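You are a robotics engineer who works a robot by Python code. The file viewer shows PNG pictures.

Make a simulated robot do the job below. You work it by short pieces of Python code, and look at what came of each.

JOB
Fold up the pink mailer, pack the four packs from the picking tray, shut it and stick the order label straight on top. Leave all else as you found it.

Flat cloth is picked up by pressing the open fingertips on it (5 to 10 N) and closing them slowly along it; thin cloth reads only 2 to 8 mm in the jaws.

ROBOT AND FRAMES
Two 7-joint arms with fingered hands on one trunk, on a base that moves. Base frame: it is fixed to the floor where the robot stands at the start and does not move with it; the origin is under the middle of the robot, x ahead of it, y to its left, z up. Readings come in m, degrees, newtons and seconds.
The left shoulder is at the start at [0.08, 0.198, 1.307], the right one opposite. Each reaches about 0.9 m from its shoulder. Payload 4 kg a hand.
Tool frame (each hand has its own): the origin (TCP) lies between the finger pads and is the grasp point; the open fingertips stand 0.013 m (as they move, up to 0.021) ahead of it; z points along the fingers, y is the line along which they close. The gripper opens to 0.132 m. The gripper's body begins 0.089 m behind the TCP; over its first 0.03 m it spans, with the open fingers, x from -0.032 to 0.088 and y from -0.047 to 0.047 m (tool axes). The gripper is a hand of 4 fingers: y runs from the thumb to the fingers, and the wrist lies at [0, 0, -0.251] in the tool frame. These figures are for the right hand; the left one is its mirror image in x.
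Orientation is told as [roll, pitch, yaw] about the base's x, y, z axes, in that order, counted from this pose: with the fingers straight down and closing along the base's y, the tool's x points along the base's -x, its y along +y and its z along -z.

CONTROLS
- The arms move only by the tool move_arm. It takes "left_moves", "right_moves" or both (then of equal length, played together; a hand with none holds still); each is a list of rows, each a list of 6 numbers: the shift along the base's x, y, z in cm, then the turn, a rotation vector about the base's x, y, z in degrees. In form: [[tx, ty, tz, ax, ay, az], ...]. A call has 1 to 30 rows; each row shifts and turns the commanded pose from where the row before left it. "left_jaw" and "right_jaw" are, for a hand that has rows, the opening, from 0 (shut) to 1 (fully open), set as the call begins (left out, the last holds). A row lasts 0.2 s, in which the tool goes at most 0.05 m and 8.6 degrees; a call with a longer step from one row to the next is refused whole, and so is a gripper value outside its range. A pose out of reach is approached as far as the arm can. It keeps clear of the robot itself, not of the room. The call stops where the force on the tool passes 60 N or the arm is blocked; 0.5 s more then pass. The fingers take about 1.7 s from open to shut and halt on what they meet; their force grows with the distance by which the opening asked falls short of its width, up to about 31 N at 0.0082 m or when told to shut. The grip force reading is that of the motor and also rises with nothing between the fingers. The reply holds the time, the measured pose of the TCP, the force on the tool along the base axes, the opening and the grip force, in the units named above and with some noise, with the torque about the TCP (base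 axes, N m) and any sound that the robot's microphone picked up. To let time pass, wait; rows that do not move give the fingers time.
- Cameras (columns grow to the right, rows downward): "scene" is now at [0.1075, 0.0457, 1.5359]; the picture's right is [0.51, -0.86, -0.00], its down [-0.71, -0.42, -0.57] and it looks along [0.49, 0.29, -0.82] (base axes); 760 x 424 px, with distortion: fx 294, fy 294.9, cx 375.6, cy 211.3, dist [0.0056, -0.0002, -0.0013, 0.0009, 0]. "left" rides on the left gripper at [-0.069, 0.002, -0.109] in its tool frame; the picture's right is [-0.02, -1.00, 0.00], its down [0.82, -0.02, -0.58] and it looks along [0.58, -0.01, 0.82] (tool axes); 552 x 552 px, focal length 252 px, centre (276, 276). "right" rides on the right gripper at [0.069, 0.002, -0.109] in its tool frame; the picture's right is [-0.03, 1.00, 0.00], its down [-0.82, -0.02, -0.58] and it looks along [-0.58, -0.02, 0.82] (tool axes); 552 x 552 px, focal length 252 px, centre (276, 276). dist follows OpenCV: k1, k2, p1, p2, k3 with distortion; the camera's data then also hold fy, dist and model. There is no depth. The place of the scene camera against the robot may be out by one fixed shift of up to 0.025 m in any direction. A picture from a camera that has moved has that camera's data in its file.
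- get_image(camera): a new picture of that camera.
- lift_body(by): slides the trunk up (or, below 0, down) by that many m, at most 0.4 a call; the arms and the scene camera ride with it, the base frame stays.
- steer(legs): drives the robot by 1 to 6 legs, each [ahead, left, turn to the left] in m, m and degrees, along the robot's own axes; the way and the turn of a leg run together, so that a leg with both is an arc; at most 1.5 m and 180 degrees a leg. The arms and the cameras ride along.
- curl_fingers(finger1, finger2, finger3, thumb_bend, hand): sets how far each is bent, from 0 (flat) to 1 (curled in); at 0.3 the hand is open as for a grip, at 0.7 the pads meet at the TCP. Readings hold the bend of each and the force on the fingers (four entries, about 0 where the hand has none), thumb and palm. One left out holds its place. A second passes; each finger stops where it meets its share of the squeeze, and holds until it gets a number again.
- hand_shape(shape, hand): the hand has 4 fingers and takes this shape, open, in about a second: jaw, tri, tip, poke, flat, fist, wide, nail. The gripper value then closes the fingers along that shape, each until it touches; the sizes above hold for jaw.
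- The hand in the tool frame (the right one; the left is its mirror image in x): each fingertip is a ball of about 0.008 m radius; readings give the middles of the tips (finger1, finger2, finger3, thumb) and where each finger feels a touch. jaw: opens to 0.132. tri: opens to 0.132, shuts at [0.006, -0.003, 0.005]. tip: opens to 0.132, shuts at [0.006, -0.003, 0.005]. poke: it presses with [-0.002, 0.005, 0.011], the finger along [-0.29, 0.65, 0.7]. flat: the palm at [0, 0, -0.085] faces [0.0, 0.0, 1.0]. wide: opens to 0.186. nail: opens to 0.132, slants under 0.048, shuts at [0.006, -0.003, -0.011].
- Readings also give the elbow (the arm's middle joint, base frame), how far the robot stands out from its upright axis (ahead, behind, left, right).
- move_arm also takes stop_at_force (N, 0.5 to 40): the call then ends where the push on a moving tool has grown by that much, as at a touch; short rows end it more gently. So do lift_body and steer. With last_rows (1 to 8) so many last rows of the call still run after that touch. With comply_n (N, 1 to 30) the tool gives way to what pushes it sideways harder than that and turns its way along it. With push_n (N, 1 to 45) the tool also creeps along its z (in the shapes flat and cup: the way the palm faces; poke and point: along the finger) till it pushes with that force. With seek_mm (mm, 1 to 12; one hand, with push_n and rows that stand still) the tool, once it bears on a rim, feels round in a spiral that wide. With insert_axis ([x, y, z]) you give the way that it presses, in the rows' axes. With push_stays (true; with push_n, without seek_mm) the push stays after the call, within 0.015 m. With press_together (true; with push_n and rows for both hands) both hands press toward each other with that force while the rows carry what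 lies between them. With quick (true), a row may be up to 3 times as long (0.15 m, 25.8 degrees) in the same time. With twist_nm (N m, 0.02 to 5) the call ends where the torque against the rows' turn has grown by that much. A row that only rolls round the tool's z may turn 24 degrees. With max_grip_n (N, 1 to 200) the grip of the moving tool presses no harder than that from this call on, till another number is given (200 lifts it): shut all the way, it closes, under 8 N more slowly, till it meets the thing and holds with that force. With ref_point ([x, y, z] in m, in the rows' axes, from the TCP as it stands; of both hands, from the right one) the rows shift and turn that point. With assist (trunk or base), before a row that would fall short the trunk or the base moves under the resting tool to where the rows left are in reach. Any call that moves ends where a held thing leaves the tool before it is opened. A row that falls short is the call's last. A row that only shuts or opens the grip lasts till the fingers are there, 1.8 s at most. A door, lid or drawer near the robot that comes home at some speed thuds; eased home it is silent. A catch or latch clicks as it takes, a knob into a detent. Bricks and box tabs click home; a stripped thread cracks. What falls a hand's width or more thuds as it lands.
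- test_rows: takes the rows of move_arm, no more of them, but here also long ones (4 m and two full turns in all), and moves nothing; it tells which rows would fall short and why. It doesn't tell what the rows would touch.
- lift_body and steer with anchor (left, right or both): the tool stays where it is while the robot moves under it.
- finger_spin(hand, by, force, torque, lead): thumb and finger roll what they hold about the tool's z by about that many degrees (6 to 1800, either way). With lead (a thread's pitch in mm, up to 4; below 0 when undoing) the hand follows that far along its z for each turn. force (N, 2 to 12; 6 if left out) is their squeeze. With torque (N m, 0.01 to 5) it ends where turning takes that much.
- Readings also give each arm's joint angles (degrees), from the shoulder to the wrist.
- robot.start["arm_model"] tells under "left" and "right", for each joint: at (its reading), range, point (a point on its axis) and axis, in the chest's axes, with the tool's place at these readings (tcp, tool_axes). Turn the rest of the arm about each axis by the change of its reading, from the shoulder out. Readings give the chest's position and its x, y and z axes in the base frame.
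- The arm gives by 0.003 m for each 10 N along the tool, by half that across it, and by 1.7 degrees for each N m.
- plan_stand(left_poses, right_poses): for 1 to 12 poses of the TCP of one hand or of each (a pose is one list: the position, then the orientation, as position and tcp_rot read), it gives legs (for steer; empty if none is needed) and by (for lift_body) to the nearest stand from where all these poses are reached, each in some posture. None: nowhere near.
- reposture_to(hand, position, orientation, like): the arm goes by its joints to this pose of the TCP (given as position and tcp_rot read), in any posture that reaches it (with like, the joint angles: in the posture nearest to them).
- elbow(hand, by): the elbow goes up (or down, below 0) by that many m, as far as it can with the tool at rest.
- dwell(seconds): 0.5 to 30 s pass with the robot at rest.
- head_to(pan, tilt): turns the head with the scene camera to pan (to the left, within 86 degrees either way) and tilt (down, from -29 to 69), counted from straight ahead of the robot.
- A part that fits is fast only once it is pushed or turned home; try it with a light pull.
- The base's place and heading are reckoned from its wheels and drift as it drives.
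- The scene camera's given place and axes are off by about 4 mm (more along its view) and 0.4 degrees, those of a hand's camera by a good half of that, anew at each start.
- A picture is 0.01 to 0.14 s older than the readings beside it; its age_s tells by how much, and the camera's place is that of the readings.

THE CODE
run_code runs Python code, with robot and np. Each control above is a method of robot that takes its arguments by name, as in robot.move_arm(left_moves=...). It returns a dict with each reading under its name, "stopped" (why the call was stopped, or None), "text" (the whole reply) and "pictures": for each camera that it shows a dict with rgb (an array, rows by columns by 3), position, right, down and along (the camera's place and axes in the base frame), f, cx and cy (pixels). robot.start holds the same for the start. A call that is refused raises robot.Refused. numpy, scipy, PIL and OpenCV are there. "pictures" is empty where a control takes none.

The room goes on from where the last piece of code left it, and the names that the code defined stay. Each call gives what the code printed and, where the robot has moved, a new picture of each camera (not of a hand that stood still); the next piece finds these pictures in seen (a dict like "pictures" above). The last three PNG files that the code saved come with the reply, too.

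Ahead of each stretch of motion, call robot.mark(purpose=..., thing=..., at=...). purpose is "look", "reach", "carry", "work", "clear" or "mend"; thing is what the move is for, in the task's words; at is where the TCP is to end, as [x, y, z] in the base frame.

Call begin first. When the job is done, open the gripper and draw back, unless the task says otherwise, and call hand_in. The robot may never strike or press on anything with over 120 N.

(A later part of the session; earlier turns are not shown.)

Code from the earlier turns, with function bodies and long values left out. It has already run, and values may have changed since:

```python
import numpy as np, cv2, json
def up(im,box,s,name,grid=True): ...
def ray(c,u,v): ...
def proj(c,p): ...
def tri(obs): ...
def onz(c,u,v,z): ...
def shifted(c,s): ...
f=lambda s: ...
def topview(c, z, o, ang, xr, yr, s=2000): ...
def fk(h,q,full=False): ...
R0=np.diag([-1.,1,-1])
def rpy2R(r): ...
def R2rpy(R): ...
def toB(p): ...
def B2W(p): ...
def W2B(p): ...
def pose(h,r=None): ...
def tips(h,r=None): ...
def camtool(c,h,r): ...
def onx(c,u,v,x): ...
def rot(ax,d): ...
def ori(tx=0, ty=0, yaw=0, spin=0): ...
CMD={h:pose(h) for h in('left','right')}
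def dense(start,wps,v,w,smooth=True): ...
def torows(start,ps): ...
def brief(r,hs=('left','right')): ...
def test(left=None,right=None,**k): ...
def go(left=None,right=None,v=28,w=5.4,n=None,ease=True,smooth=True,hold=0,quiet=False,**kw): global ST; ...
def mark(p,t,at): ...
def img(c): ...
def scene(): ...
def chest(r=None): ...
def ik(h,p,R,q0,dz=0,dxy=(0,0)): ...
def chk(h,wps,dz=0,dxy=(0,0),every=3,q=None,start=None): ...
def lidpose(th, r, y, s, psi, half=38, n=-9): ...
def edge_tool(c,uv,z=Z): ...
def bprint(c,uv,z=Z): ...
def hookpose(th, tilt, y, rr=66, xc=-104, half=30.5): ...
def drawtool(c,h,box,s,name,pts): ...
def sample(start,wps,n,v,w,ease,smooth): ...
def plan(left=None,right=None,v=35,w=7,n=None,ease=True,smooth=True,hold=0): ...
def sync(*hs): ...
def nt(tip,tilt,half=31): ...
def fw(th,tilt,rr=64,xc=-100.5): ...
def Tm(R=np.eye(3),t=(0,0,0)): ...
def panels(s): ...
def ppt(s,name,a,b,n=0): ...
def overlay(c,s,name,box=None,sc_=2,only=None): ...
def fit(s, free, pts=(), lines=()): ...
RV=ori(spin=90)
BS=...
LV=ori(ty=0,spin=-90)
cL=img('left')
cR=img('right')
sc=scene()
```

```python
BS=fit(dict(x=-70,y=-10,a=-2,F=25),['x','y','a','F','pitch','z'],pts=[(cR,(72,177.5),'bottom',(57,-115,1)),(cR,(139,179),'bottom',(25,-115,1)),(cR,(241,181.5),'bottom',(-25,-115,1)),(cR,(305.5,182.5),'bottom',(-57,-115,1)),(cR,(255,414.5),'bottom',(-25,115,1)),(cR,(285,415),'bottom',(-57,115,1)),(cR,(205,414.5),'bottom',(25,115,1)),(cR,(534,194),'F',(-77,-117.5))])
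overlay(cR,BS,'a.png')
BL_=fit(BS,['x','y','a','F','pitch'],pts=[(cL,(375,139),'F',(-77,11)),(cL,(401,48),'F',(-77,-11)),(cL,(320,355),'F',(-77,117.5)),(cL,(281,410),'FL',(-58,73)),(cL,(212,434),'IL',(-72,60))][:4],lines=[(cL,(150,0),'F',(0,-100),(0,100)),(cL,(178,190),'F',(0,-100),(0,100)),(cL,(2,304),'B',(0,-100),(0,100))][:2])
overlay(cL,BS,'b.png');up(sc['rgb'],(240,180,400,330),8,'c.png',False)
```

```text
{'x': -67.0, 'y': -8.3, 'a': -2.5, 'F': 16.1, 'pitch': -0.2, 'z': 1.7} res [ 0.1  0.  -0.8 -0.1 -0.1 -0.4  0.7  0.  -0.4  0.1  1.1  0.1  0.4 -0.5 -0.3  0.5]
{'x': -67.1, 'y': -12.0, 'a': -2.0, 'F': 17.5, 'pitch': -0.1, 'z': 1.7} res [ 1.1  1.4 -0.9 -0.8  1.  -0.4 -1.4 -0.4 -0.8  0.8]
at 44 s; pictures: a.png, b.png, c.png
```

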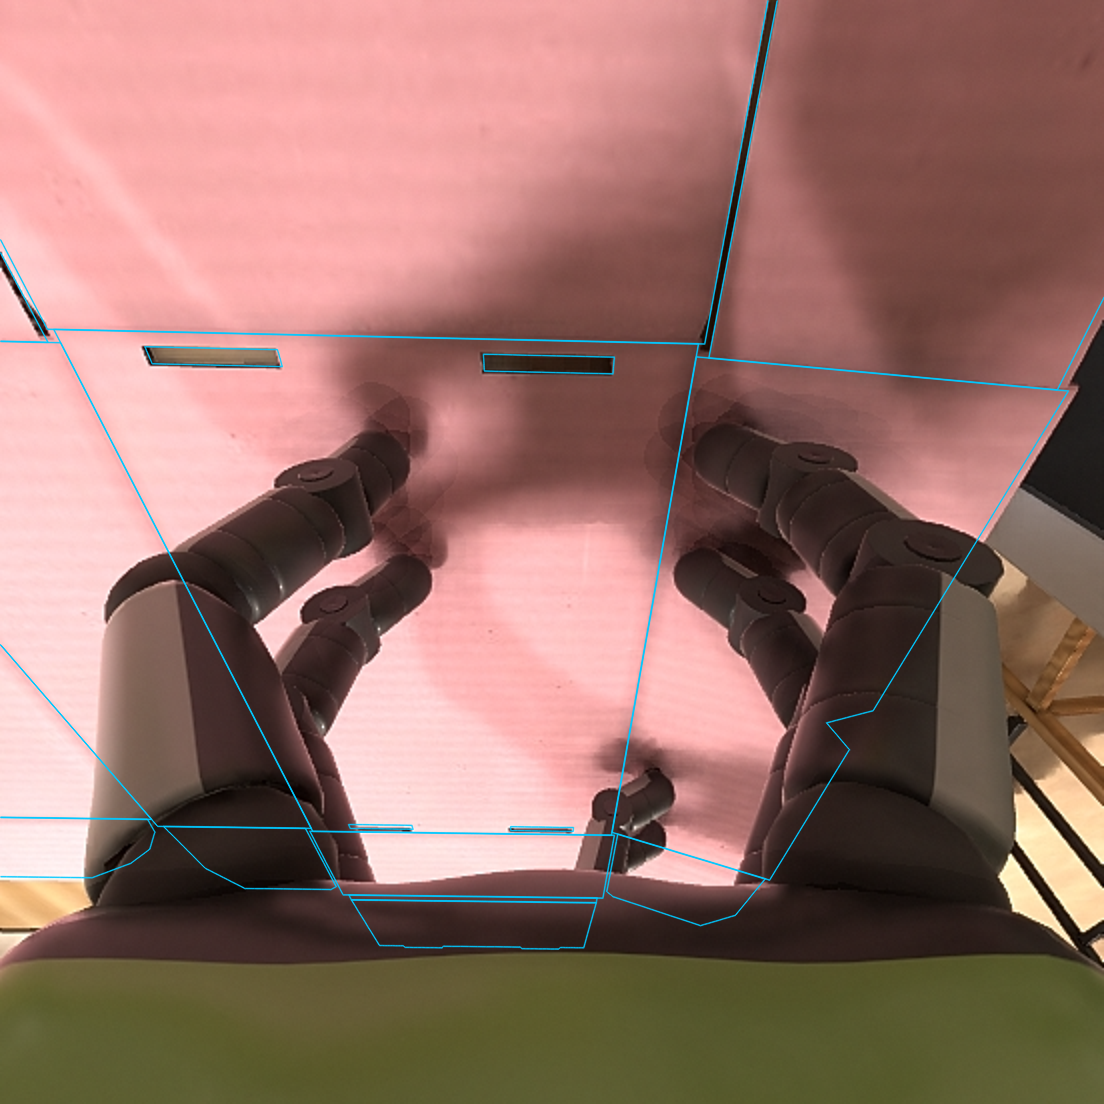

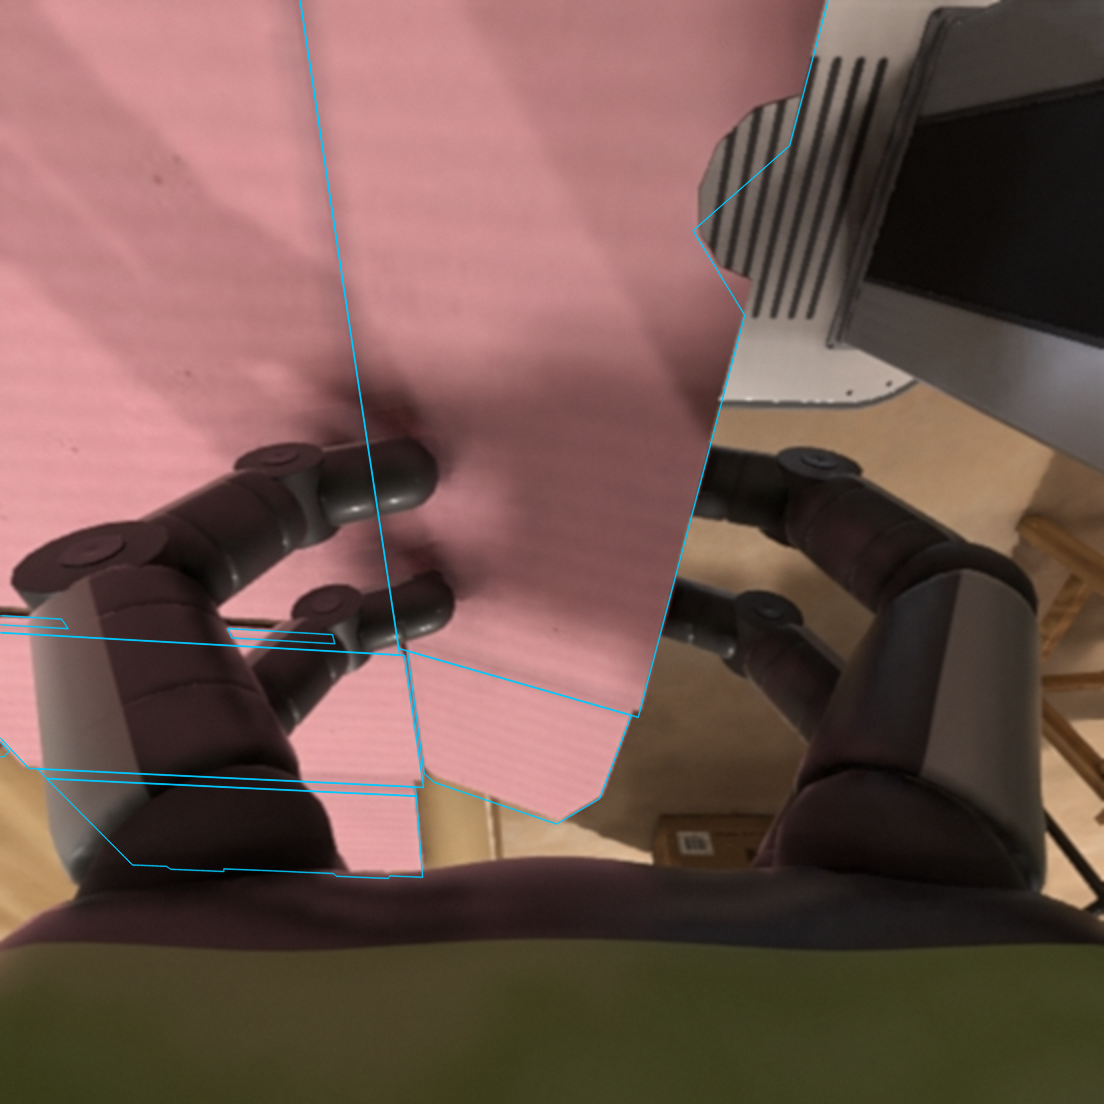

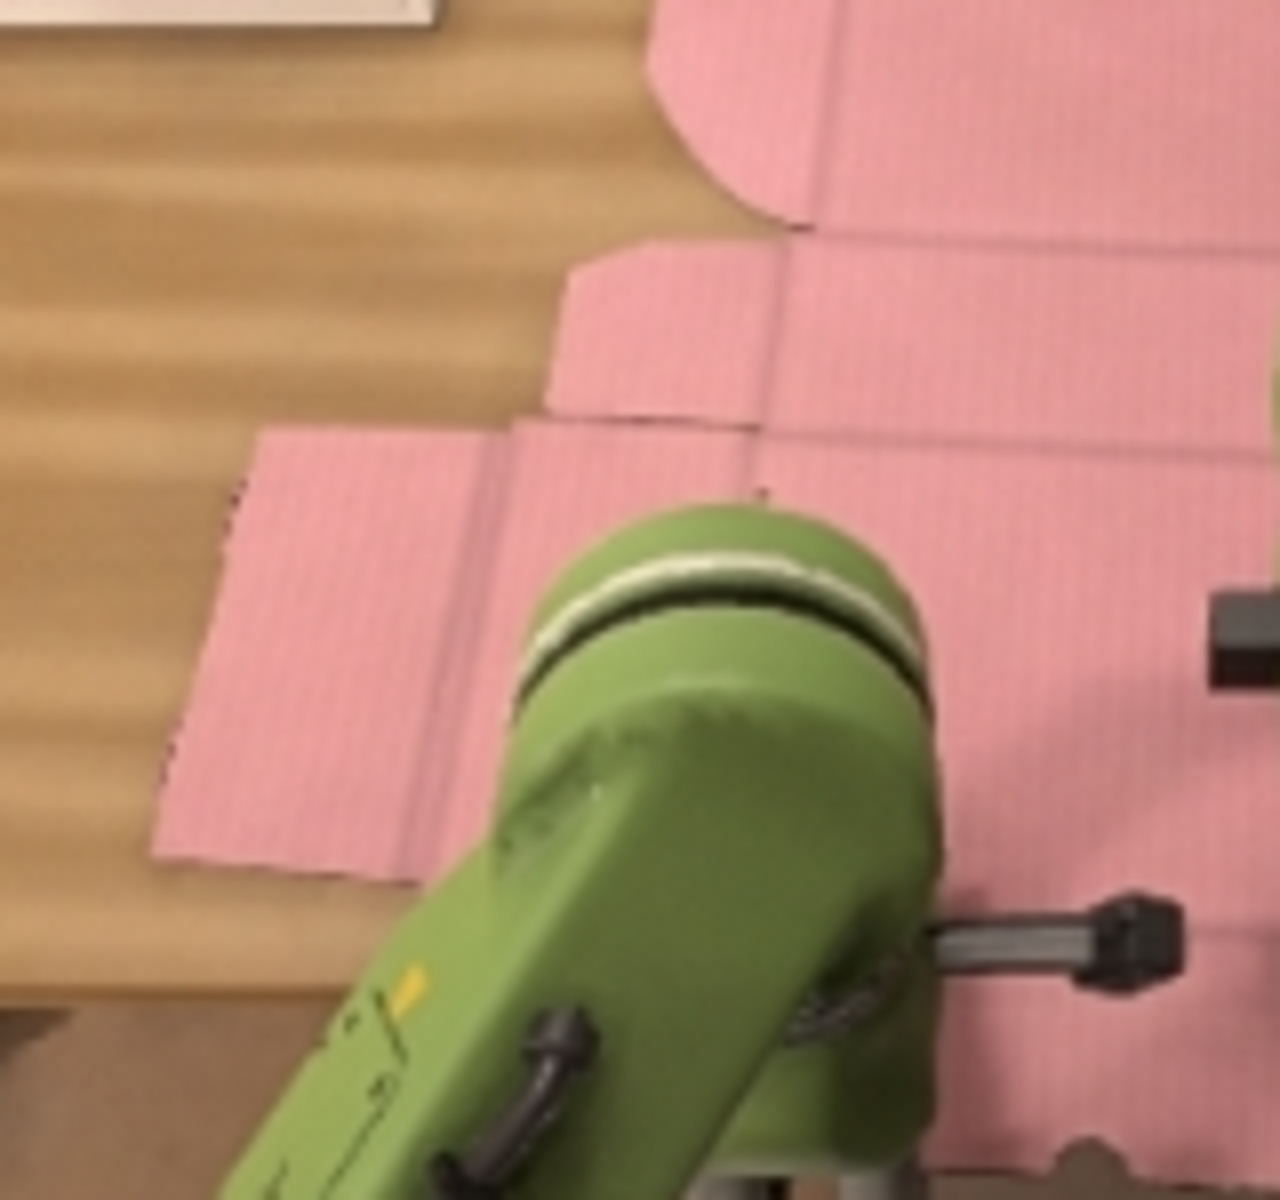

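```python
BS=dict(x=-67,y=-10,a=-2.3,F=25)
def bf(p,s=None):   # blank frame -> table frame
    s=s or BS;return rot('z',s['a'])@np.array(p,float)+[s['x'],s['y'],0]
def bR(R,s=None): return rot('z',(s or BS)['a'])@R
def rtip(xb,z,tilt,yb=0):  # right hand, closing along y, near fingertips at xb,z
    R=bR(ori(ty=tilt));return bf((xb,yb,z))-R@np.array([18.3,0,5]),R
def lback(th,roll,s,y=106,rr=66,half=58,n=-9):
    # left hand's outer lower fingertip behind the back wall at radius rr
    R=rot('y',-roll)@rot('x',-(90-s))@R0
    tip=np.array([77,0,1])+rot('y',-th)@np.array([rr,y,n])
    return bf(tip-R@np.array([-18.3,half,5])),bR(R)
def lins(y,z=10.5,s=4): 
    R=rot('x',-(90-s))@R0;return bf(np.array([77+65,y,z])-R@np.array([-18.3,58,5])),bR(R)
sync('left','right')
wl=[((-203,65,20),LV),((-195,90,85),ori(tx=-8,spin=-80)),((-90,170,130),ori(tx=-45,spin=-40)),(lins(225)[0]+[-5,0,28],ori(tx=-80,spin=-4)),lins(215,14)]
wr=[((-117,-86,50),RV),((-140,-60,85),ori(ty=10,spin=55)),(rtip(-126,62,25)[0],rtip(-126,62,25)[1])]
q=chk('left',wl+[lins(106),lback(25,20,0),lback(60,45,-10),lback(90,65,-15),lback(135,85,-15)],every=4)
chk('right',wr+[rtip(-128,0,25),rtip(-90,50,30),rtip(-20,10,38)],every=3)
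test(left=wl,right=wr)
```

```text
0 [-203.   66.   24.] [ -34.  -61.   75.   93.   52. -136.   86.]  elb [-454.  236.  219.] wr [-203.   68.  275.]
4 [-187.  102.   96.] [ -10.  -65.   82.  100.   82. -156.   99.]  elb [-464.  209.  234.] wr [-180.  160.  341.]
8 [-144.  140.  121.] [  14.  -62.   94.   81.  106. -163.  106.] ERR 4 2 elb [-425.  190.  252.] wr [-138.  262.  337.]
9 [-130.  149.  125.] [  18.  -59.   94.   76.  110. -163.  109.] ERR 6 3 elb [-412.  192.  251.] wr [-130.  284.  330.]
10 [-116.  157.  128.] [  21.  -54.   94.   70.  114. -163.  112.] ERR 6 3 elb [-398.  197.  250.] wr [-120.  306.  322.]
11 [-102.  164.  130.] [  24.  -50.   94.   64.  118. -163.  114.] ERR 6 3 elb [-382.  204.  251.] wr [-108.  327.  313.]
12 [-88. 171. 130.] [  26.  -44.   94.   56.  121. -163.  117.] ERR 5 2 elb [-366.  212.  253.] wr [-95. 347. 302.]
13 [-71. 177. 129.] [  27.  -37.   94.   45.  124. -163.  120.] ERR 5 2 elb [-344.  225.  259.] wr [-72. 366. 288.]
14 [-51. 184. 128.] [  28.  -27.   94.   30.  126. -163.  121.] ERR 3 1 elb [-316.  241.  272.] wr [-45. 385. 274.]
16 [ -7. 196. 122.] [  29.   -6.   82.   13.  129. -161.  124.]  elb [-262.  272.  281.] wr [  5. 418. 239.]
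20 [ 59. 211.  99.] [  29.   27.   41.    5.  132. -151.  123.]  elb [-183.  319.  275.] wr [ 60. 457. 148.]
24 [ 64. 134.  69.] [  21.   30.   14.   29.  136. -145.  128.]  elb [-187.  281.  212.] wr [ 74. 384.  87.]
28 [52. 94. 69.] [  18.   22.   16.   38.  137. -140.  116.]  elb [-211.  257.  188.] wr [ 61. 345.  76.]
32 [ 22. 103.  76.] [  19.   22.   14.   37.  152. -154.  104.]  elb [-218.  260.  183.] wr [ 47. 352.  57.]
34 [  4. 108.  80.] [  19.   21.   36.    3.  154. -163.   88.] ERR 1 1 elb [-189.  272.  236.] wr [ 42. 354.  51.]
35 [ -6. 110.  80.] [  20.   17.   41.    3.  154. -163.   83.] ERR 4 3 elb [-199.  269.  234.] wr [ 34. 354.  53.]
36 [-16. 112.  78.] [  20.   13.   45.    3.  153. -163.   77.] ERR 7 5 elb [-209.  267.  234.] wr [ 26. 354.  56.]
37 [-26. 114.  75.] [  20.   10.   49.    3.  152. -163.   71.] ERR 10 6 elb [-218.  264.  233.] wr [ 18. 353.  58.]
38 [-38. 115.  72.] [  21.    6.   54.    3.  150. -163.   65.] ERR 12 7 elb [-229.  262.  233.] wr [  8. 352.  60.]
39 [-51. 116.  64.] [  21.    2.   57.    3.  148. -163.   58.] ERR 12 8 elb [-239.  259.  232.] wr [ -3. 352.  59.]
40 [-66. 116.  53.] [  22.   -1.   60.    3.  145. -163.   51.] ERR 12 8 elb [-248.  258.  231.] wr [-15. 352.  55.]
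41 [-81. 117.  41.] [  23.   -3.   61.    3.  142. -163.   43.] ERR 12 7 elb [-257.  256.  228.] wr [-27. 352.  48.]
0 [-117.  -86.   47.] [-22. -47.  82.  76. 123. 145. -36.]  elb [-393. -197.  222.] wr [-116.  -86.  298.]
3 [-126.  -78.   74.] [-25. -50.  80.  87. 119. 147. -20.]  elb [-407. -203.  219.] wr [-145.  -81.  324.]
6 [-138.  -62.   85.] [-32. -49.  74.  97. 114. 148.   1.]  elb [-417. -211.  207.] wr [-179.  -63.  333.]
9 [-151.  -45.   84.] [-38. -46.  63. 107. 113. 147.  25.]  elb [-424. -221.  188.] wr [-210.  -50.  329.]
12 [-165.  -24.   82.] [-48. -42.  54. 114. 108. 145.  49.]  elb [-424. -230.  172.] wr [-244.  -30.  321.]
15 [-175.   -8.   78.] [-57. -38.  46. 117. 102. 145.  73.]  elb [-419. -235.  161.] wr [-273.   -9.  309.]
18 [-180.   -5.   39.] [-61. -34.  34. 120. 106. 135.  94.]  elb [-423. -249.  147.] wr [-286.   -1.  266.]
21 [-158.   -6.   53.] [-59. -33.  35. 119. 106. 133.  92.]  elb [-421. -242.  147.] wr [-278.   -1.  273.]
24 [-99.  -9.  48.] [-52. -28.  29. 117. 112. 117.  97.]  elb [-419. -229.  139.] wr [-245.   -3.  252.]
25 [-76. -10.  25.] [-50. -26.  25. 114. 117. 107. 102.]  elb [-420. -228.  134.] wr [-230.   -3.  223.]
21 rows: left hand would fall short: row 7, 8, 9, 10, 11, 12, 13, 14, 15, 16, 17, 18, 19, 20, 21 (row 7: the arm would meet the robot's body; short by 0.005 m and 2.0 degrees; the last pose is in reach with the trunk moved by -0.05 m; with assist the robot looks for a place from which the rows are in reach)
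left fingertips at the last pose, as now bent (base frame): [[0.477, 0.613, 0.837], [0.442, 0.603, 0.838], [0.443, 0.6, 0.901], [0.478, 0.61, 0.901]]
right fingertips at the last pose, as now bent (base frame): [[0.274, 0.359, 0.861], [0.305, 0.367, 0.876], [0.33, 0.286, 0.876], [0.299, 0.276, 0.861]]
at 44 s; pictures: scene
```

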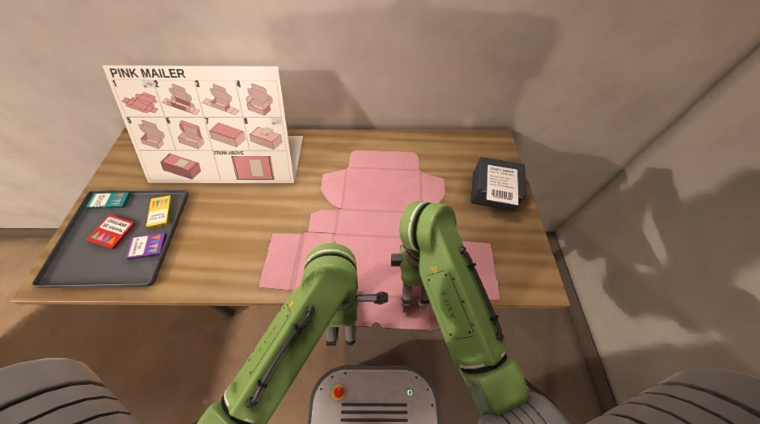

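```python
def lback(th,roll,e,y=106,rr=66,half=58,n=-9,yaw=0):
    R=rot('z',yaw)@rot('x',e)@rot('y',-roll)@rot('x',-90)@R0
    tip=np.array([77,0,1])+rot('y',-th)@np.array([rr,y,n])
    return bf(tip-R@np.array([-18.3,half,5])),bR(R)
def hand_pts(pr,half=58,sx=-1):
    p,R=pr;return {k:(rot('z',-BS['a'])@(p+R@np.array(v)-[BS['x'],BS['y'],0])).round(0) for k,v in dict(f1=(sx*18,half,5),f2=(-sx*18,half,5),f3=(-sx*18,-half,5),th=(sx*18,-half,5),cam=(sx*80,0,-115),blk=(-sx*55,0,-120),wr=(0,0,-251)).items()}
wl=[((-203,65,20),LV),((-190,85,70),ori(tx=-3,spin=-82)),((-100,150,80),ori(tx=-18,spin=-55)),((5,200,90),ori(tx=-52,spin=-20)),(lins(225)[0]+[-3,0,18],ori(tx=-80,spin=-4)),lins(215,14)]
sw=[lback(28,15,5),lback(60,40,15),lback(90,60,30),lback(115,68,36),lback(135,72,38)]
q=chk('left',wl+[lins(106)]+sw,every=4)
for s_ in sw: print(hand_pts(s_))
test(left=wl,right=wr)
```

```text
0 [-203.   66.   25.] [ -34.  -61.   76.   92.   52. -137.   86.]  elb [-453.  236.  219.] wr [-203.   67.  276.]
4 [-161.  111.   76.] [ -12.  -63.   86.   90.   68. -146.   92.]  elb [-446.  208.  238.] wr [-157.  149.  324.]
8 [-87. 157.  81.] [   9.  -49.   93.   64.   82. -147.   96.]  elb [-379.  200.  249.] wr [-83. 250. 315.]
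12 [-34. 186.  88.] [  21.  -26.   92.   34.   99. -149.  107.]  elb [-309.  231.  267.] wr [-23. 342. 284.]
16 [ 15. 202.  90.] [  27.   -3.   77.   14.  111. -146.  113.]  elb [-253.  271.  275.] wr [ 17. 411. 230.]
20 [ 60. 211.  87.] [  29.   28.   39.    3.  126. -148.  117.]  elb [-179.  320.  277.] wr [ 62. 456. 144.]
24 [ 64. 140.  69.] [  22.   35.    1.   39.  139. -148.  131.]  elb [-189.  282.  202.] wr [ 74. 391.  87.]
28 [50. 92. 73.] [  17.   24.    4.   53.  136. -140.  123.]  elb [-224.  252.  172.] wr [ 60. 342.  94.]
32 [15. 90. 85.] [  18.   13.   10.   71.  136. -145.  114.]  elb [-266.  240.  151.] wr [ 26. 335. 139.]
36 [-21.  91.  84.] [  17.    4.   15.   87.  134. -153.  108.]  elb [-299.  228.  141.] wr [-10. 318. 191.]
40 [-87. 101.  58.] [  17.  -15.   30.   96.  130. -163.   96.]  elb [-363.  208.  139.] wr [-79. 298. 212.]
{'f1': array([139., 106.,  24.]), 'f2': array([104., 107.,  15.]), 'f3': array([ 74.,  97., 126.]), 'th': array([109.,  96., 136.]), 'cam': array([184., 219., 106.]), 'blk': array([ 54., 227.,  72.]), 'wr': array([107., 357.,  97.])}
{'f1': array([118., 106.,  53.]), 'f2': array([ 90., 112.,  31.]), 'f3': array([ 15.,  89., 117.]), 'th': array([ 43.,  83., 139.]), 'cam': array([128., 200., 166.]), 'blk': array([ 24., 227.,  83.]), 'wr': array([ 66., 345., 151.])}
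{'f1': array([ 86., 106.,  67.]), 'f2': array([ 68., 122.,  40.]), 'f3': array([-33.,  93.,  90.]), 'th': array([-15.,  77., 117.]), 'cam': array([ 67., 169., 198.]), 'blk': array([ -1., 231., 100.]), 'wr': array([ 27., 321., 206.])}
{'f1': array([ 57., 106.,  64.]), 'f2': array([ 44., 126.,  37.]), 'f3': array([-64., 100.,  73.]), 'th': array([-50.,  81., 100.]), 'cam': array([ 27., 157., 199.]), 'blk': array([-24., 234., 101.]), 'wr': array([ -3., 310., 219.])}
{'f1': array([ 37., 106.,  54.]), 'f2': array([ 25., 127.,  27.]), 'f3': array([-85., 105.,  55.]), 'th': array([-74.,  84.,  82.]), 'cam': array([  1., 153., 188.]), 'blk': array([-41., 236.,  90.]), 'wr': array([-24., 307., 212.])}
22 rows: left hand would fall short: row 9, 10, 11, 12, 13, 14, 15, 16, 17, 18, 19, 20, 21, 22 (row 9: the arm would meet the robot's body; short by 0.019 m and 7.0 degrees; the last pose is in reach with the trunk moved by -0.05 m; with assist the robot looks for a place from which the rows are in reach)
left fingertips at the last pose, as now bent (base frame): [[0.477, 0.613, 0.837], [0.443, 0.604, 0.838], [0.444, 0.6, 0.901], [0.478, 0.61, 0.901]]
right fingertips at the last pose, as now bent (base frame): [[0.274, 0.359, 0.861], [0.305, 0.367, 0.876], [0.33, 0.286, 0.876], [0.299, 0.276, 0.861]]
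at 44 s; pictures: scene
```

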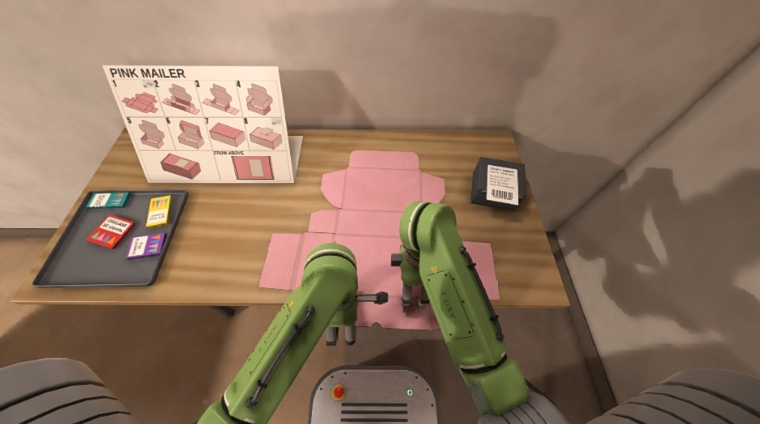

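```python
wl=[((-203,66,22),LV),((-185,85,72),ori(spin=-82)),((-70,120,80),ori(tx=-8,spin=-58)),((20,175,88),ori(tx=-42,spin=-25)),(lins(225)[0]+[-3,0,18],ori(tx=-80,spin=-4)),lins(215,14)]
test(left=wl)
test(left=wl,right=wr)
def lshut(th,e,y=98,rr=64,yaw=0):
    # shut jaw behind the back wall; the nearest fingertip touches at radius rr
    R=rot('z',yaw)@rot('x',e)@rot('x',-90)@R0
    no=rot('y',-th)@np.array([0,0,-1.]);T=np.array([[sx*18.3,sy*8,5] for sx in(-1,1) for sy in(-1,1)])@R.T
    t=T[np.argmin(T@no)]
    return bf(np.array([77,0,1])+rot('y',-th)@np.array([rr,y,-9])-t),bR(R)
swa=[lback(28,0,4),lback(60,15,4),lback(85,35,4),lback(102,48,4)]
swb=[lshut(55,18),lshut(90,25),lshut(115,33),lshut(135,38)]
q=chk('left',[lins(106)]+swa,every=3,start=lins(215,14),q=[29,28,39,3,126,-148,117])
for s_ in swa: print(hand_pts(s_))
q=chk('left',[lshut(55,18,200)]+swb,every=3,start=swa[-1],q=q)
for s_ in swb: print(hand_pts(s_,8))
```

```text
22 rows: every row is in reach
left fingertips at the last pose, as now bent (base frame): [[0.477, 0.613, 0.836], [0.442, 0.603, 0.837], [0.443, 0.6, 0.9], [0.478, 0.61, 0.9]]
22 rows: every row is in reach
left fingertips at the last pose, as now bent (base frame): [[0.477, 0.613, 0.836], [0.442, 0.603, 0.837], [0.443, 0.6, 0.9], [0.478, 0.61, 0.9]]
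right fingertips at the last pose, as now bent (base frame): [[0.274, 0.359, 0.861], [0.305, 0.367, 0.876], [0.33, 0.286, 0.876], [0.299, 0.276, 0.861]]
0 [ 65. 158.  70.] [  24.   38.   20.    5.  131. -145.  116.]  elb [-156.  305.  261.] wr [ 75. 409.  88.]
3 [62. 93. 69.] [  17.   22.   35.   10.  129. -135.  115.]  elb [-183.  264.  238.] wr [ 72. 343.  86.]
6 [ 29.  94. 104.] [  18.    3.   55.   17.  135. -140.  116.]  elb [-233.  252.  231.] wr [ 39. 344. 122.]
9 [ -9.  96. 104.] [  20.   -8.   61.   26.  139. -145.  104.]  elb [-273.  244.  216.] wr [  1. 346. 121.]
12 [-46.  98.  93.] [  23.  -17.   63.   33.  143. -150.   91.]  elb [-306.  236.  203.] wr [-36. 349. 110.]
{'f1': array([139., 106.,  24.]), 'f2': array([103., 106.,  24.]), 'f3': array([103.,  98., 140.]), 'th': array([139.,  98., 140.]), 'cam': array([201., 222.,  90.]), 'blk': array([ 66., 227.,  91.]), 'wr': array([121., 357., 100.])}
{'f1': array([118., 106.,  54.]), 'f2': array([ 83., 107.,  44.]), 'f3': array([ 53.,  99., 156.]), 'th': array([ 87.,  98., 165.]), 'cam': array([162., 221., 134.]), 'blk': array([ 32., 228.,  99.]), 'wr': array([ 85., 358., 123.])}
{'f1': array([ 91., 106.,  66.]), 'f2': array([ 62., 107.,  45.]), 'f3': array([ -5., 101., 140.]), 'th': array([ 25.,  99., 161.]), 'cam': array([109., 220., 157.]), 'blk': array([ -2., 230.,  80.]), 'wr': array([ 43., 359., 121.])}
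{'f1': array([ 72., 106.,  67.]), 'f2': array([ 48., 108.,  41.]), 'f3': array([-38., 102., 118.]), 'th': array([-14., 101., 145.]), 'cam': array([ 70., 220., 160.]), 'blk': array([-20., 232.,  61.]), 'wr': array([ 17., 360., 110.])}
0 [-22. 127.  83.] [  25.   -7.   58.   26.  142. -153.   95.]  elb [-277.  254.  210.] wr [-14. 377. 108.]
3 [ 39. 177.  59.] [  27.   19.   37.   16.  130. -148.  100.]  elb [-206.  296.  232.] wr [ 42. 424. 105.]
6 [ 75. 191.  45.] [  26.   37.   18.   13.  118. -140.  104.]  elb [-163.  313.  256.] wr [ 80. 433. 111.]
9 [ 80. 170.  42.] [  23.   34.   24.   13.  114. -136.  113.]  elb [-163.  299.  256.] wr [ 90. 409. 120.]
12 [77. 90. 42.] [  15.   19.   36.   21.  113. -127.  116.]  elb [-191.  253.  229.] wr [ 86. 328. 120.]
15 [14. 85. 72.] [  13.  -11.   66.   40.  107. -133.  135.]  elb [-276.  226.  221.] wr [ 23. 296. 208.]
16 [-7. 85. 62.] [  12.  -18.   69.   46.  102. -134.  136.]  elb [-299.  218.  216.] wr [  1. 283. 217.]
{'f1': array([157., 103.,  33.]), 'f2': array([121., 103.,  33.]), 'f3': array([121.,  98.,  48.]), 'th': array([157.,  98.,  48.]), 'cam': array([219., 215.,  78.]), 'blk': array([ 84., 219.,  79.]), 'wr': array([139., 344., 120.])}
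{'f1': array([122., 105.,  50.]), 'f2': array([ 86., 105.,  50.]), 'f3': array([86., 98., 65.]), 'th': array([122.,  98.,  65.]), 'cam': array([184., 210., 108.]), 'blk': array([ 49., 215., 111.]), 'wr': array([104., 333., 166.])}
{'f1': array([94., 98., 63.]), 'f2': array([58., 98., 63.]), 'f3': array([58., 89., 76.]), 'th': array([94., 89., 76.]), 'cam': array([156., 194., 135.]), 'blk': array([ 21., 198., 138.]), 'wr': array([ 76., 308., 209.])}
{'f1': array([74., 98., 53.]), 'f2': array([38., 98., 53.]), 'f3': array([38., 88., 65.]), 'th': array([74., 88., 65.]), 'cam': array([136., 188., 133.]), 'blk': array([  1., 192., 136.]), 'wr': array([ 56., 295., 217.])}
at 44 s; pictures: scene
```

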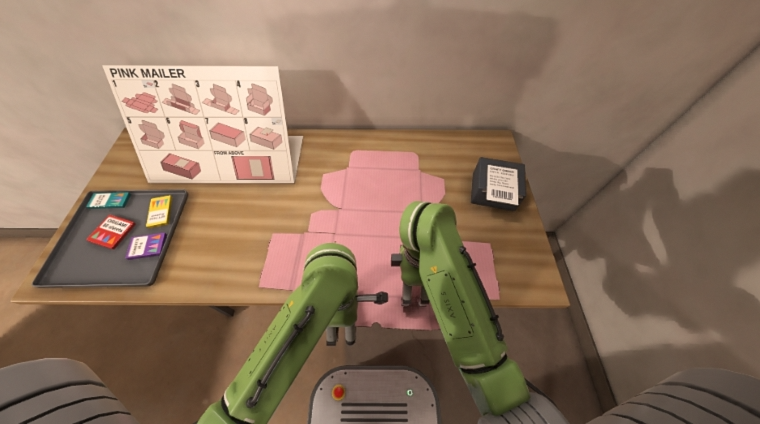

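```python
mark("reach","mailer back wall",lins(215,14)[0])
r=go(left=wl,right=wr,left_jaw=1.0,right_jaw=0.71)
print(tips('left'),tips('right'),CMD['left'][0],CMD['right'][0])
cL=img('left');cR=img('right');sc=scene()
overlay(cL,BS,'a.png');overlay(cR,BS,'b.png')
```

```text
t 49.8 stopped: None
  left p [ 68.3 203.3  74.4] z [-0.04 -1.   -0.06] y [ 0.01  0.06 -1.  ] F [ 2.2  3.3 13.1] M [ 0.22 -0.03  0.  ] gap 0.1308 ff [6.0, 7.6, 0.0, 0.0, 0.1, 0.0] q [28.3, 50.2, 1.1, 10.9, 135.1, -152.7, 120.2]
  right p [-179.2   -4.5   73. ] z [ 0.42 -0.02 -0.91] y [ 0.04  1.   -0.01] F [-0.  -0.3 -0.2] M [-0.02 -0.03  0.02] gap 0.1316 ff [0.1, 0.1, 0.1, 0.0, 0.1, 0.0] q [-61.3, -39.0, 46.5, 116.8, 98.9, 143.9, 85.1]
  > left_touch: [[-0.0167, 0.0749, 0.0066], [0.0197, 0.0738, 0.0081], -, -]
  > left joints allow a turn about the tool's z of: [0.0, 0.0]
  > right joints allow a turn about the tool's z of: [100.0, -280.0]
[[ 87.3192 199.7921   7.2038]
 [ 50.915  200.1478   6.3953]
 [ 49.0524 193.5204 147.0474]
 [ 84.6364 192.6826 148.0135]] [[-191.132    69.7177   60.0896]
 [-158.0566   68.2651   75.9317]
 [-163.7748  -79.3249   76.4283]
 [-197.0005  -78.1681   60.4132]] [ 65.2665 200.8037  72.2075] [-178.4378   -5.5242   74.2655]
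at 50 s; pictures: scene, right, left, a.png, b.png
```

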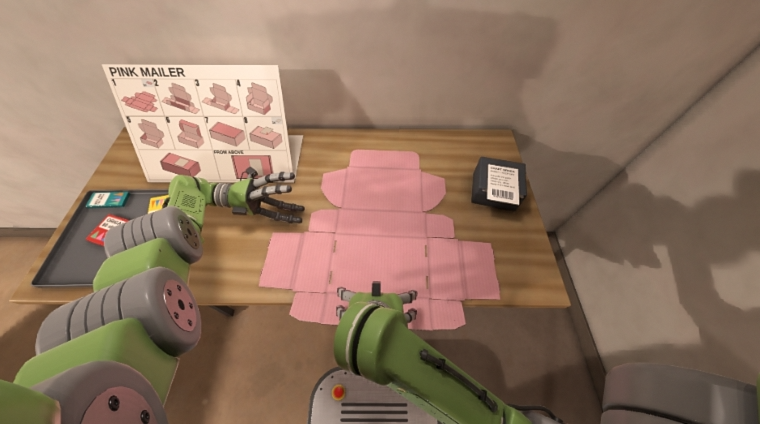

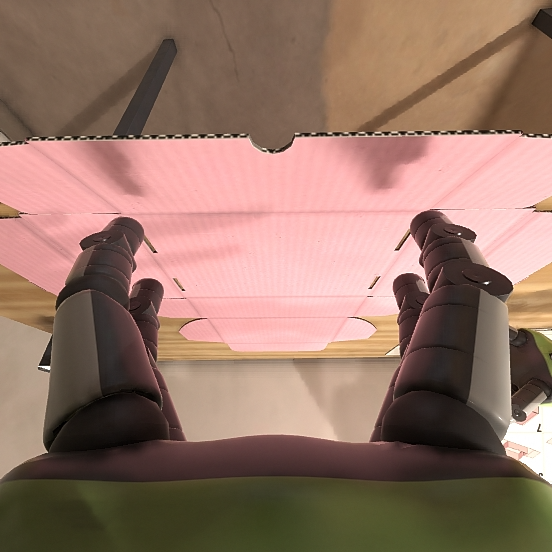

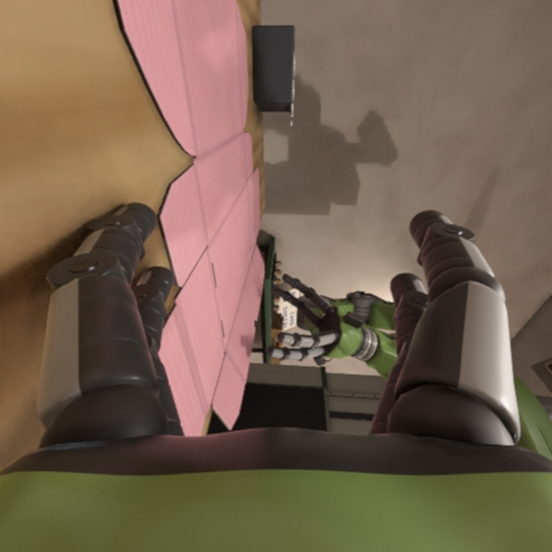

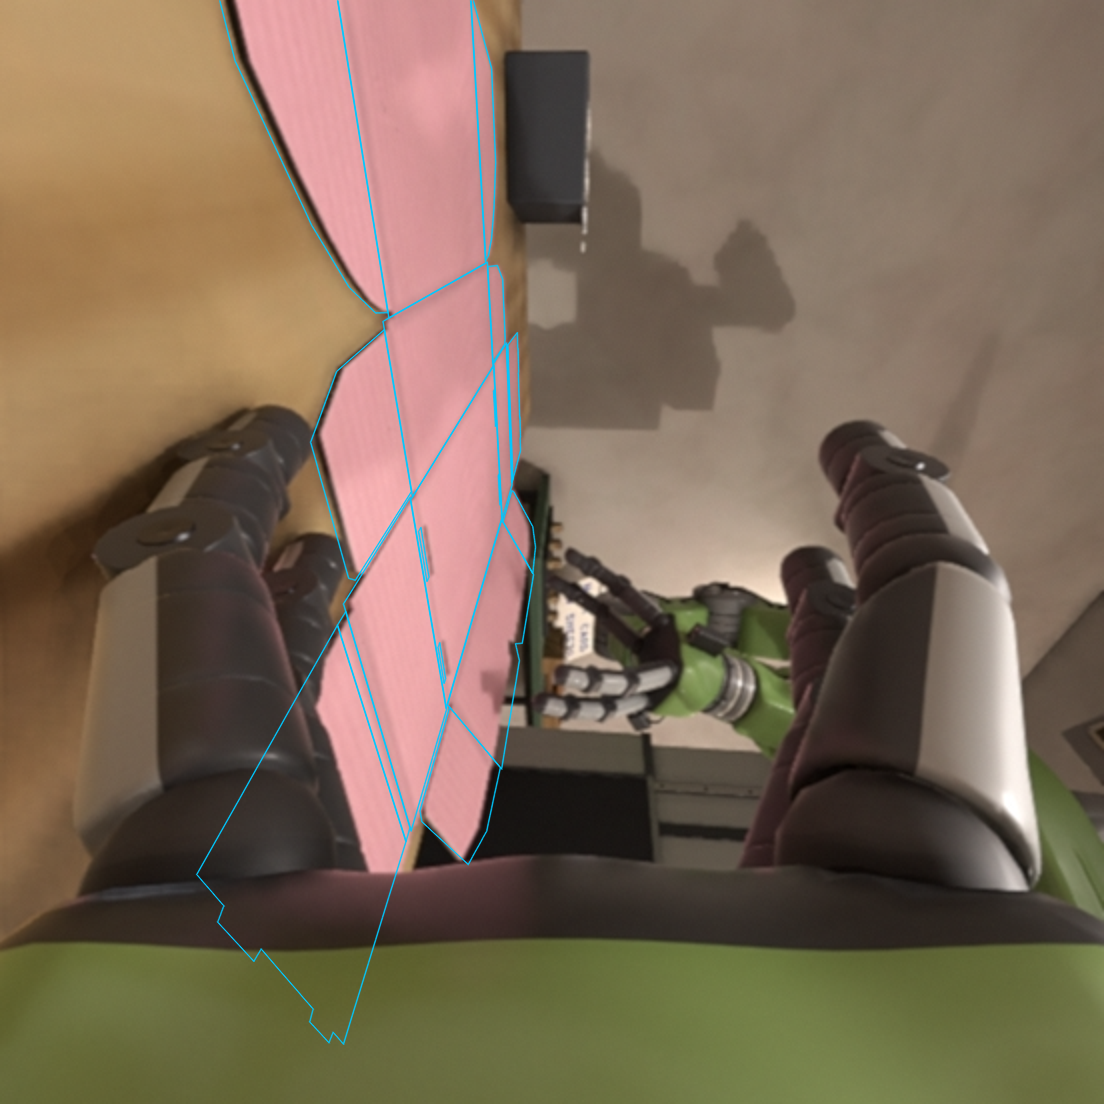

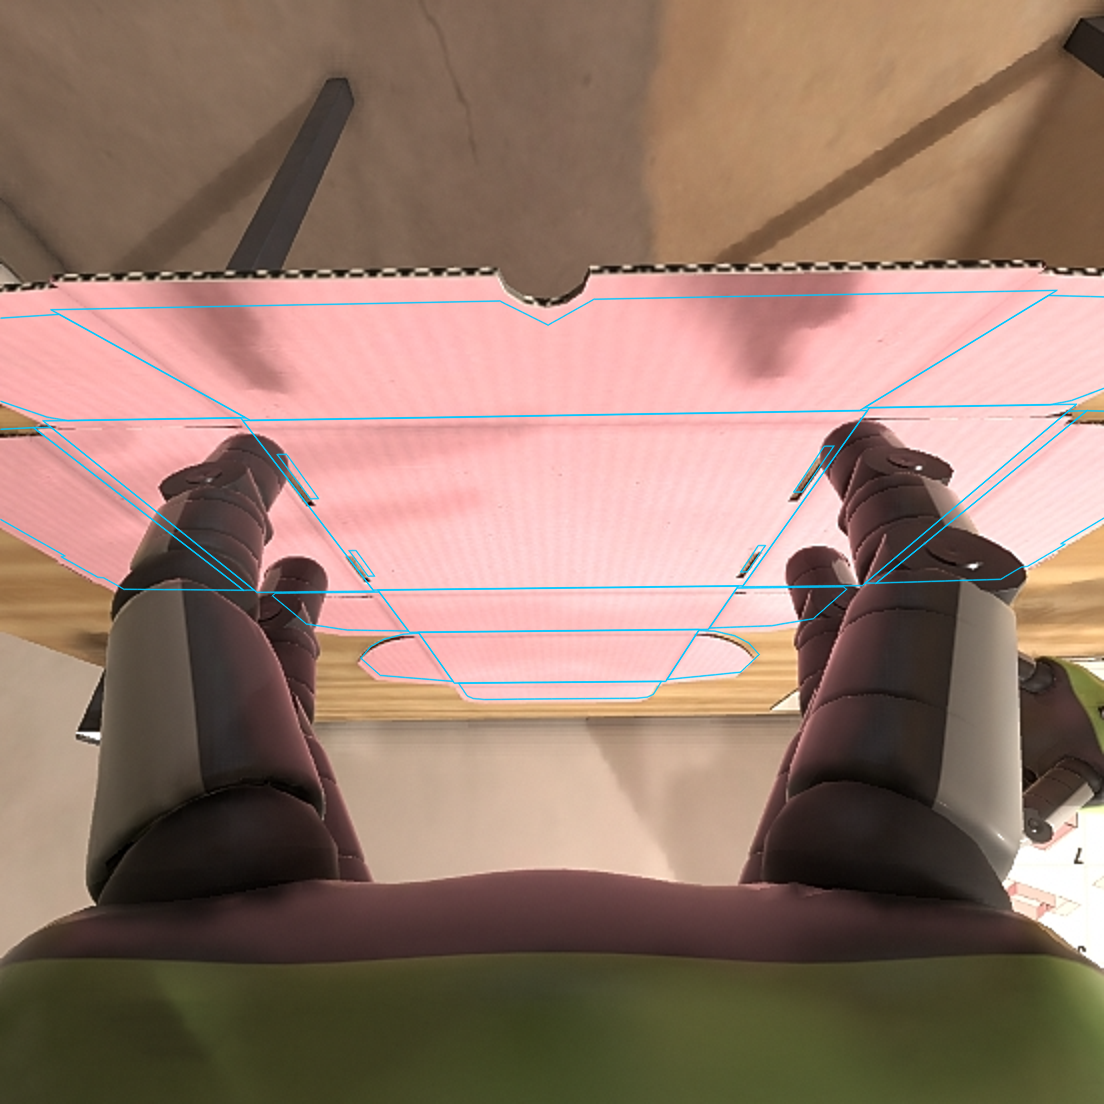

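```python
mark("work","pink mailer",rtip(-128,0,27)[0])
r=robot.hand_shape(shape='jaw',hand='left');ST=r
r=go(left=[lins(206,12)],right=[rtip(-127,32,26),rtip(-129,0,28)],n=8,left_jaw=0.757,hold=2)
print(tips('left'),tips('right'))
cL=img('left');cR=img('right')
overlay(cL,{**BS,'F':0},'a.png');
```

```text
t 53.2 stopped: None
  left p [ 66.9 193.1  69.3] z [-0.03 -1.   -0.07] y [ 0.01  0.07 -1.  ] F [-2.4  1.4 12.4] M [0.32 0.16 0.08] gap 0.0976 ff [5.7, 6.1, 0.0, 0.1, 0.0, 0.1] q [27.5, 53.3, 2.1, 1.7, 128.2, -146.5, 110.7]
  right p [-183.1   -4.7   13.6] z [ 0.47 -0.01 -0.88] y [0.04 1.   0.  ] F [-0.3  0.2  3.7] M [0.16 0.06 0.02] gap 0.1323 ff [3.1, 0.0, 0.1, 0.0, 0.7, 0.0] q [-64.5, -34.7, 29.4, 119.8, 109.2, 126.6, 104.1]
  > left_mean force: [-3.39, 0.51, 10.56]
  > left_touch: [[-0.0177, 0.0708, -0.0153], [0.0177, 0.071, -0.015], -, -]
  > right_mean force: [-0.08, 0.0, 4.33]
  > right_touch: [[0.0224, 0.0776, 0.0109], -, -, [0.02, -0.0749, 0.0121]]
  > left joints allow a turn about the tool's z of: [300.0, -60.0]
  > right joints allow a turn about the tool's z of: [70.0, -290.0]
[[ 84.5952 190.6968  12.8909]
 [ 49.0111 191.7703  12.8592]
 [ 47.6686 184.2516 125.3034]
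 [ 84.1338 182.6853 126.2074]] [[-193.9622   70.8076    1.1643]
 [-162.0923   67.9695   18.3757]
 [-167.8976  -79.6117   17.0223]
 [-199.4909  -77.3873    0.3077]]
at 53 s; pictures: scene, right, left, a.png
```

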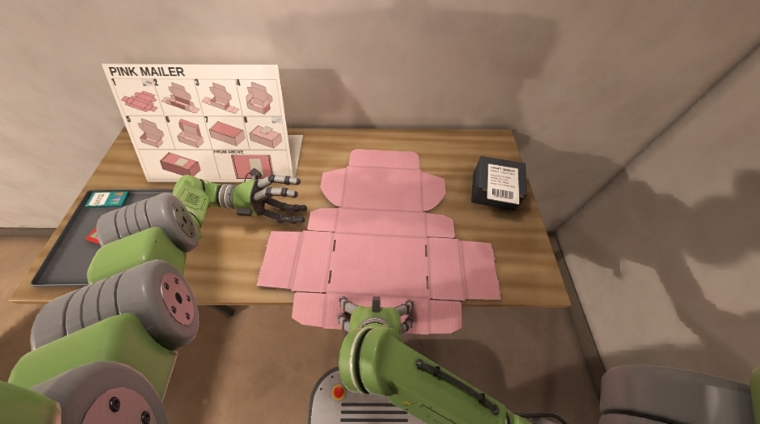

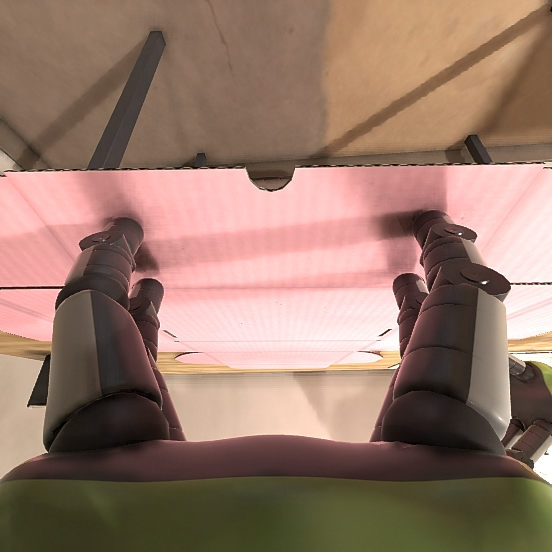

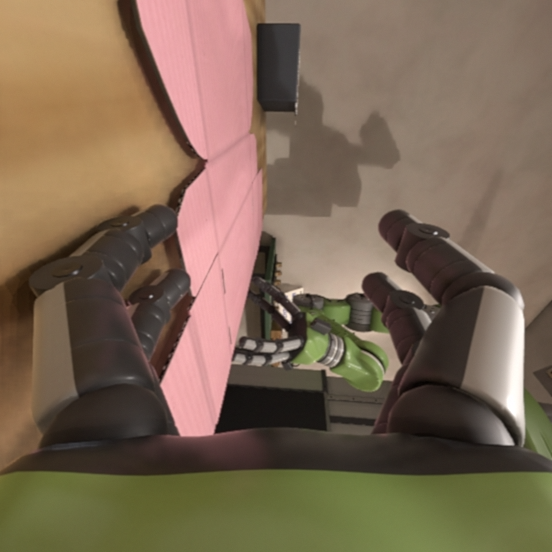

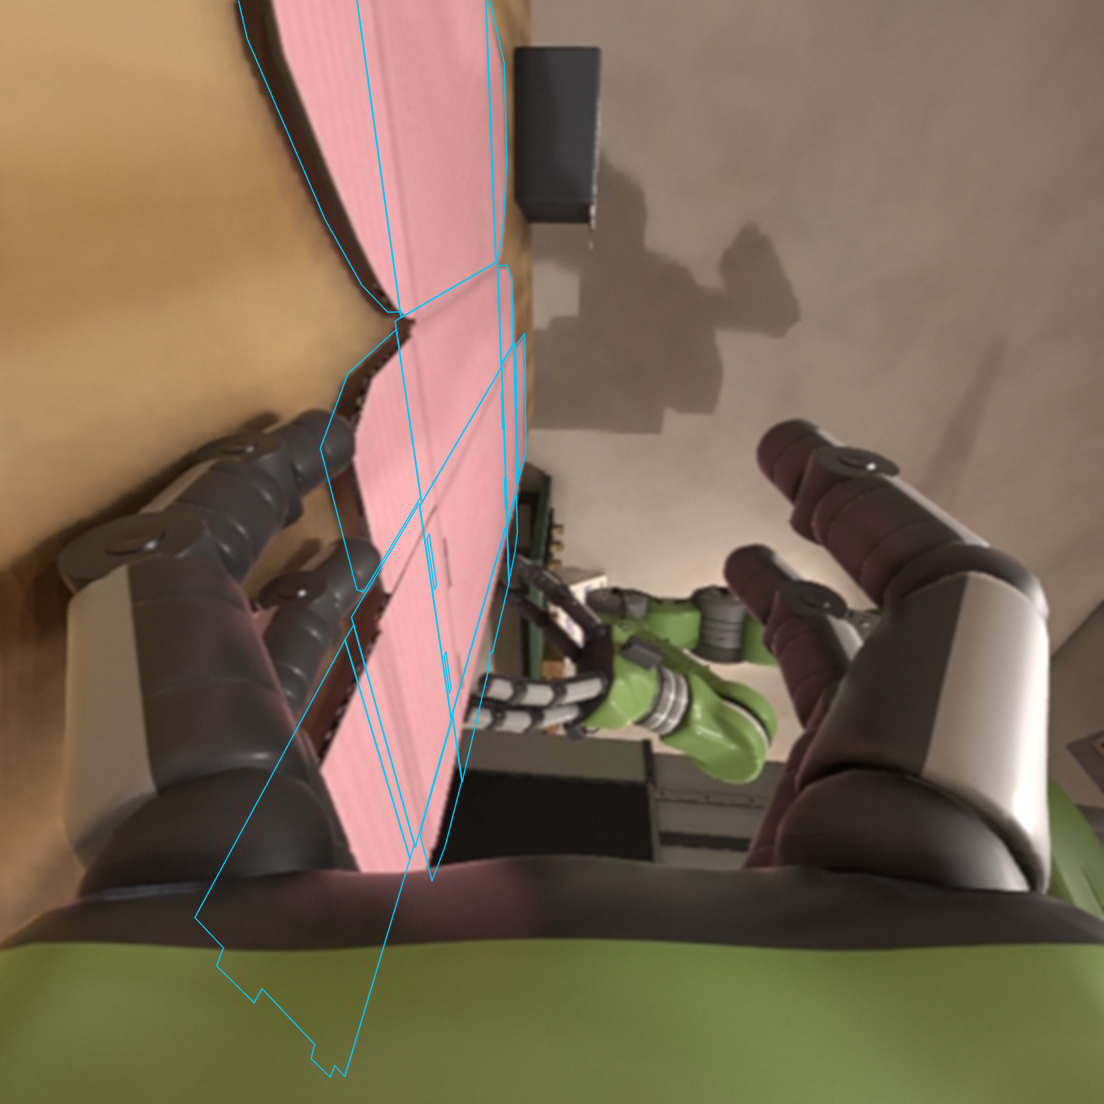

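```python
def lins(y,z=10.5,s=7,half=62,rr=64): 
    R=rot('x',-(90-s))@R0;return bf(np.array([77+rr,y,z])-R@np.array([-18.3,half,5])),bR(R)
def rt(x,z,tilt): 
    R=bR(ori(ty=tilt));return np.array([x,-5,z])-R@np.array([18.3,0,5]),R
t=test(left=[lins(205,11)],right=[rt(-197,-11,39)],n=5)
if 'fall short' not in t['text']:
    mark("work","pink mailer",rt(-197,-11,39)[0])
    r=go(left=[lins(205,11)],right=[rt(-197,-11,39)],n=5,left_jaw=0.82,hold=2)
    print(tips('left'),tips('right'))
    cL=img('left');cR=img('right')
    overlay(cL,{**BS,'F':-30,'pitch':7,'z':22,'B':-10,'Lid':-5},'a.png')
```

```text
5 rows: every row is in reach
left fingertips at the last pose, as now bent (base frame): [[0.483, 0.588, 0.814], [0.449, 0.578, 0.814], [0.452, 0.567, 0.926], [0.486, 0.577, 0.927]]
right fingertips at the last pose, as now bent (base frame): [[0.261, 0.388, 0.788], [0.288, 0.395, 0.811], [0.33, 0.253, 0.811], [0.304, 0.245, 0.788]]
t 55.5 stopped: None
  left p [ 66.8 188.9  72.5] z [-0.04 -0.99 -0.12] y [ 0.01  0.12 -0.99] F [1.9 0.4 8.5] M [ 0.24 -0.15 -0.03] gap 0.1099 ff [4.1, 4.3, 0.0, 0.1, 0.1, 0.1] q [26.8, 36.4, 21.4, 9.4, 133.2, -150.4, 122.9]
  right p [-187.    -3.5    4.5] z [ 0.62 -0.01 -0.78] y [0.04 1.   0.01] F [-1.8  0.7  4.6] M [0.39 0.09 0.07] gap 0.1323 ff [4.7, 0.1, 0.1, 0.0, 0.0, 0.0] q [-75.9, -33.9, 20.8, 121.6, 101.6, 119.4, 119.3]
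  > left_mean force: [1.65, 0.74, 10.27]
  > left_touch: [[-0.0181, 0.0756, -0.0162], [0.0192, 0.0755, -0.0153], -, -]
  > right_mean force: [-1.79, 0.18, 4.67]
  > right_touch: [[0.0212, 0.0776, 0.0118], -, -, -]
  > left joints allow a turn about the tool's z of: [310.0, -50.0]
  > right joints allow a turn about the tool's z of: [50.0, -310.0]
[[ 85.4053 191.1439   6.872 ]
 [ 49.1004 192.3418   8.986 ]
 [ 47.6969 176.6663 133.1971]
 [ 83.7808 175.7295 134.0315]] [[-195.7744   71.5458   -9.4565]
 [-167.4076   69.2584   13.0999]
 [-172.5209  -78.334    10.6308]
 [-199.5814  -77.0847  -12.6575]]
at 55 s; pictures: scene, right, left, a.png
```

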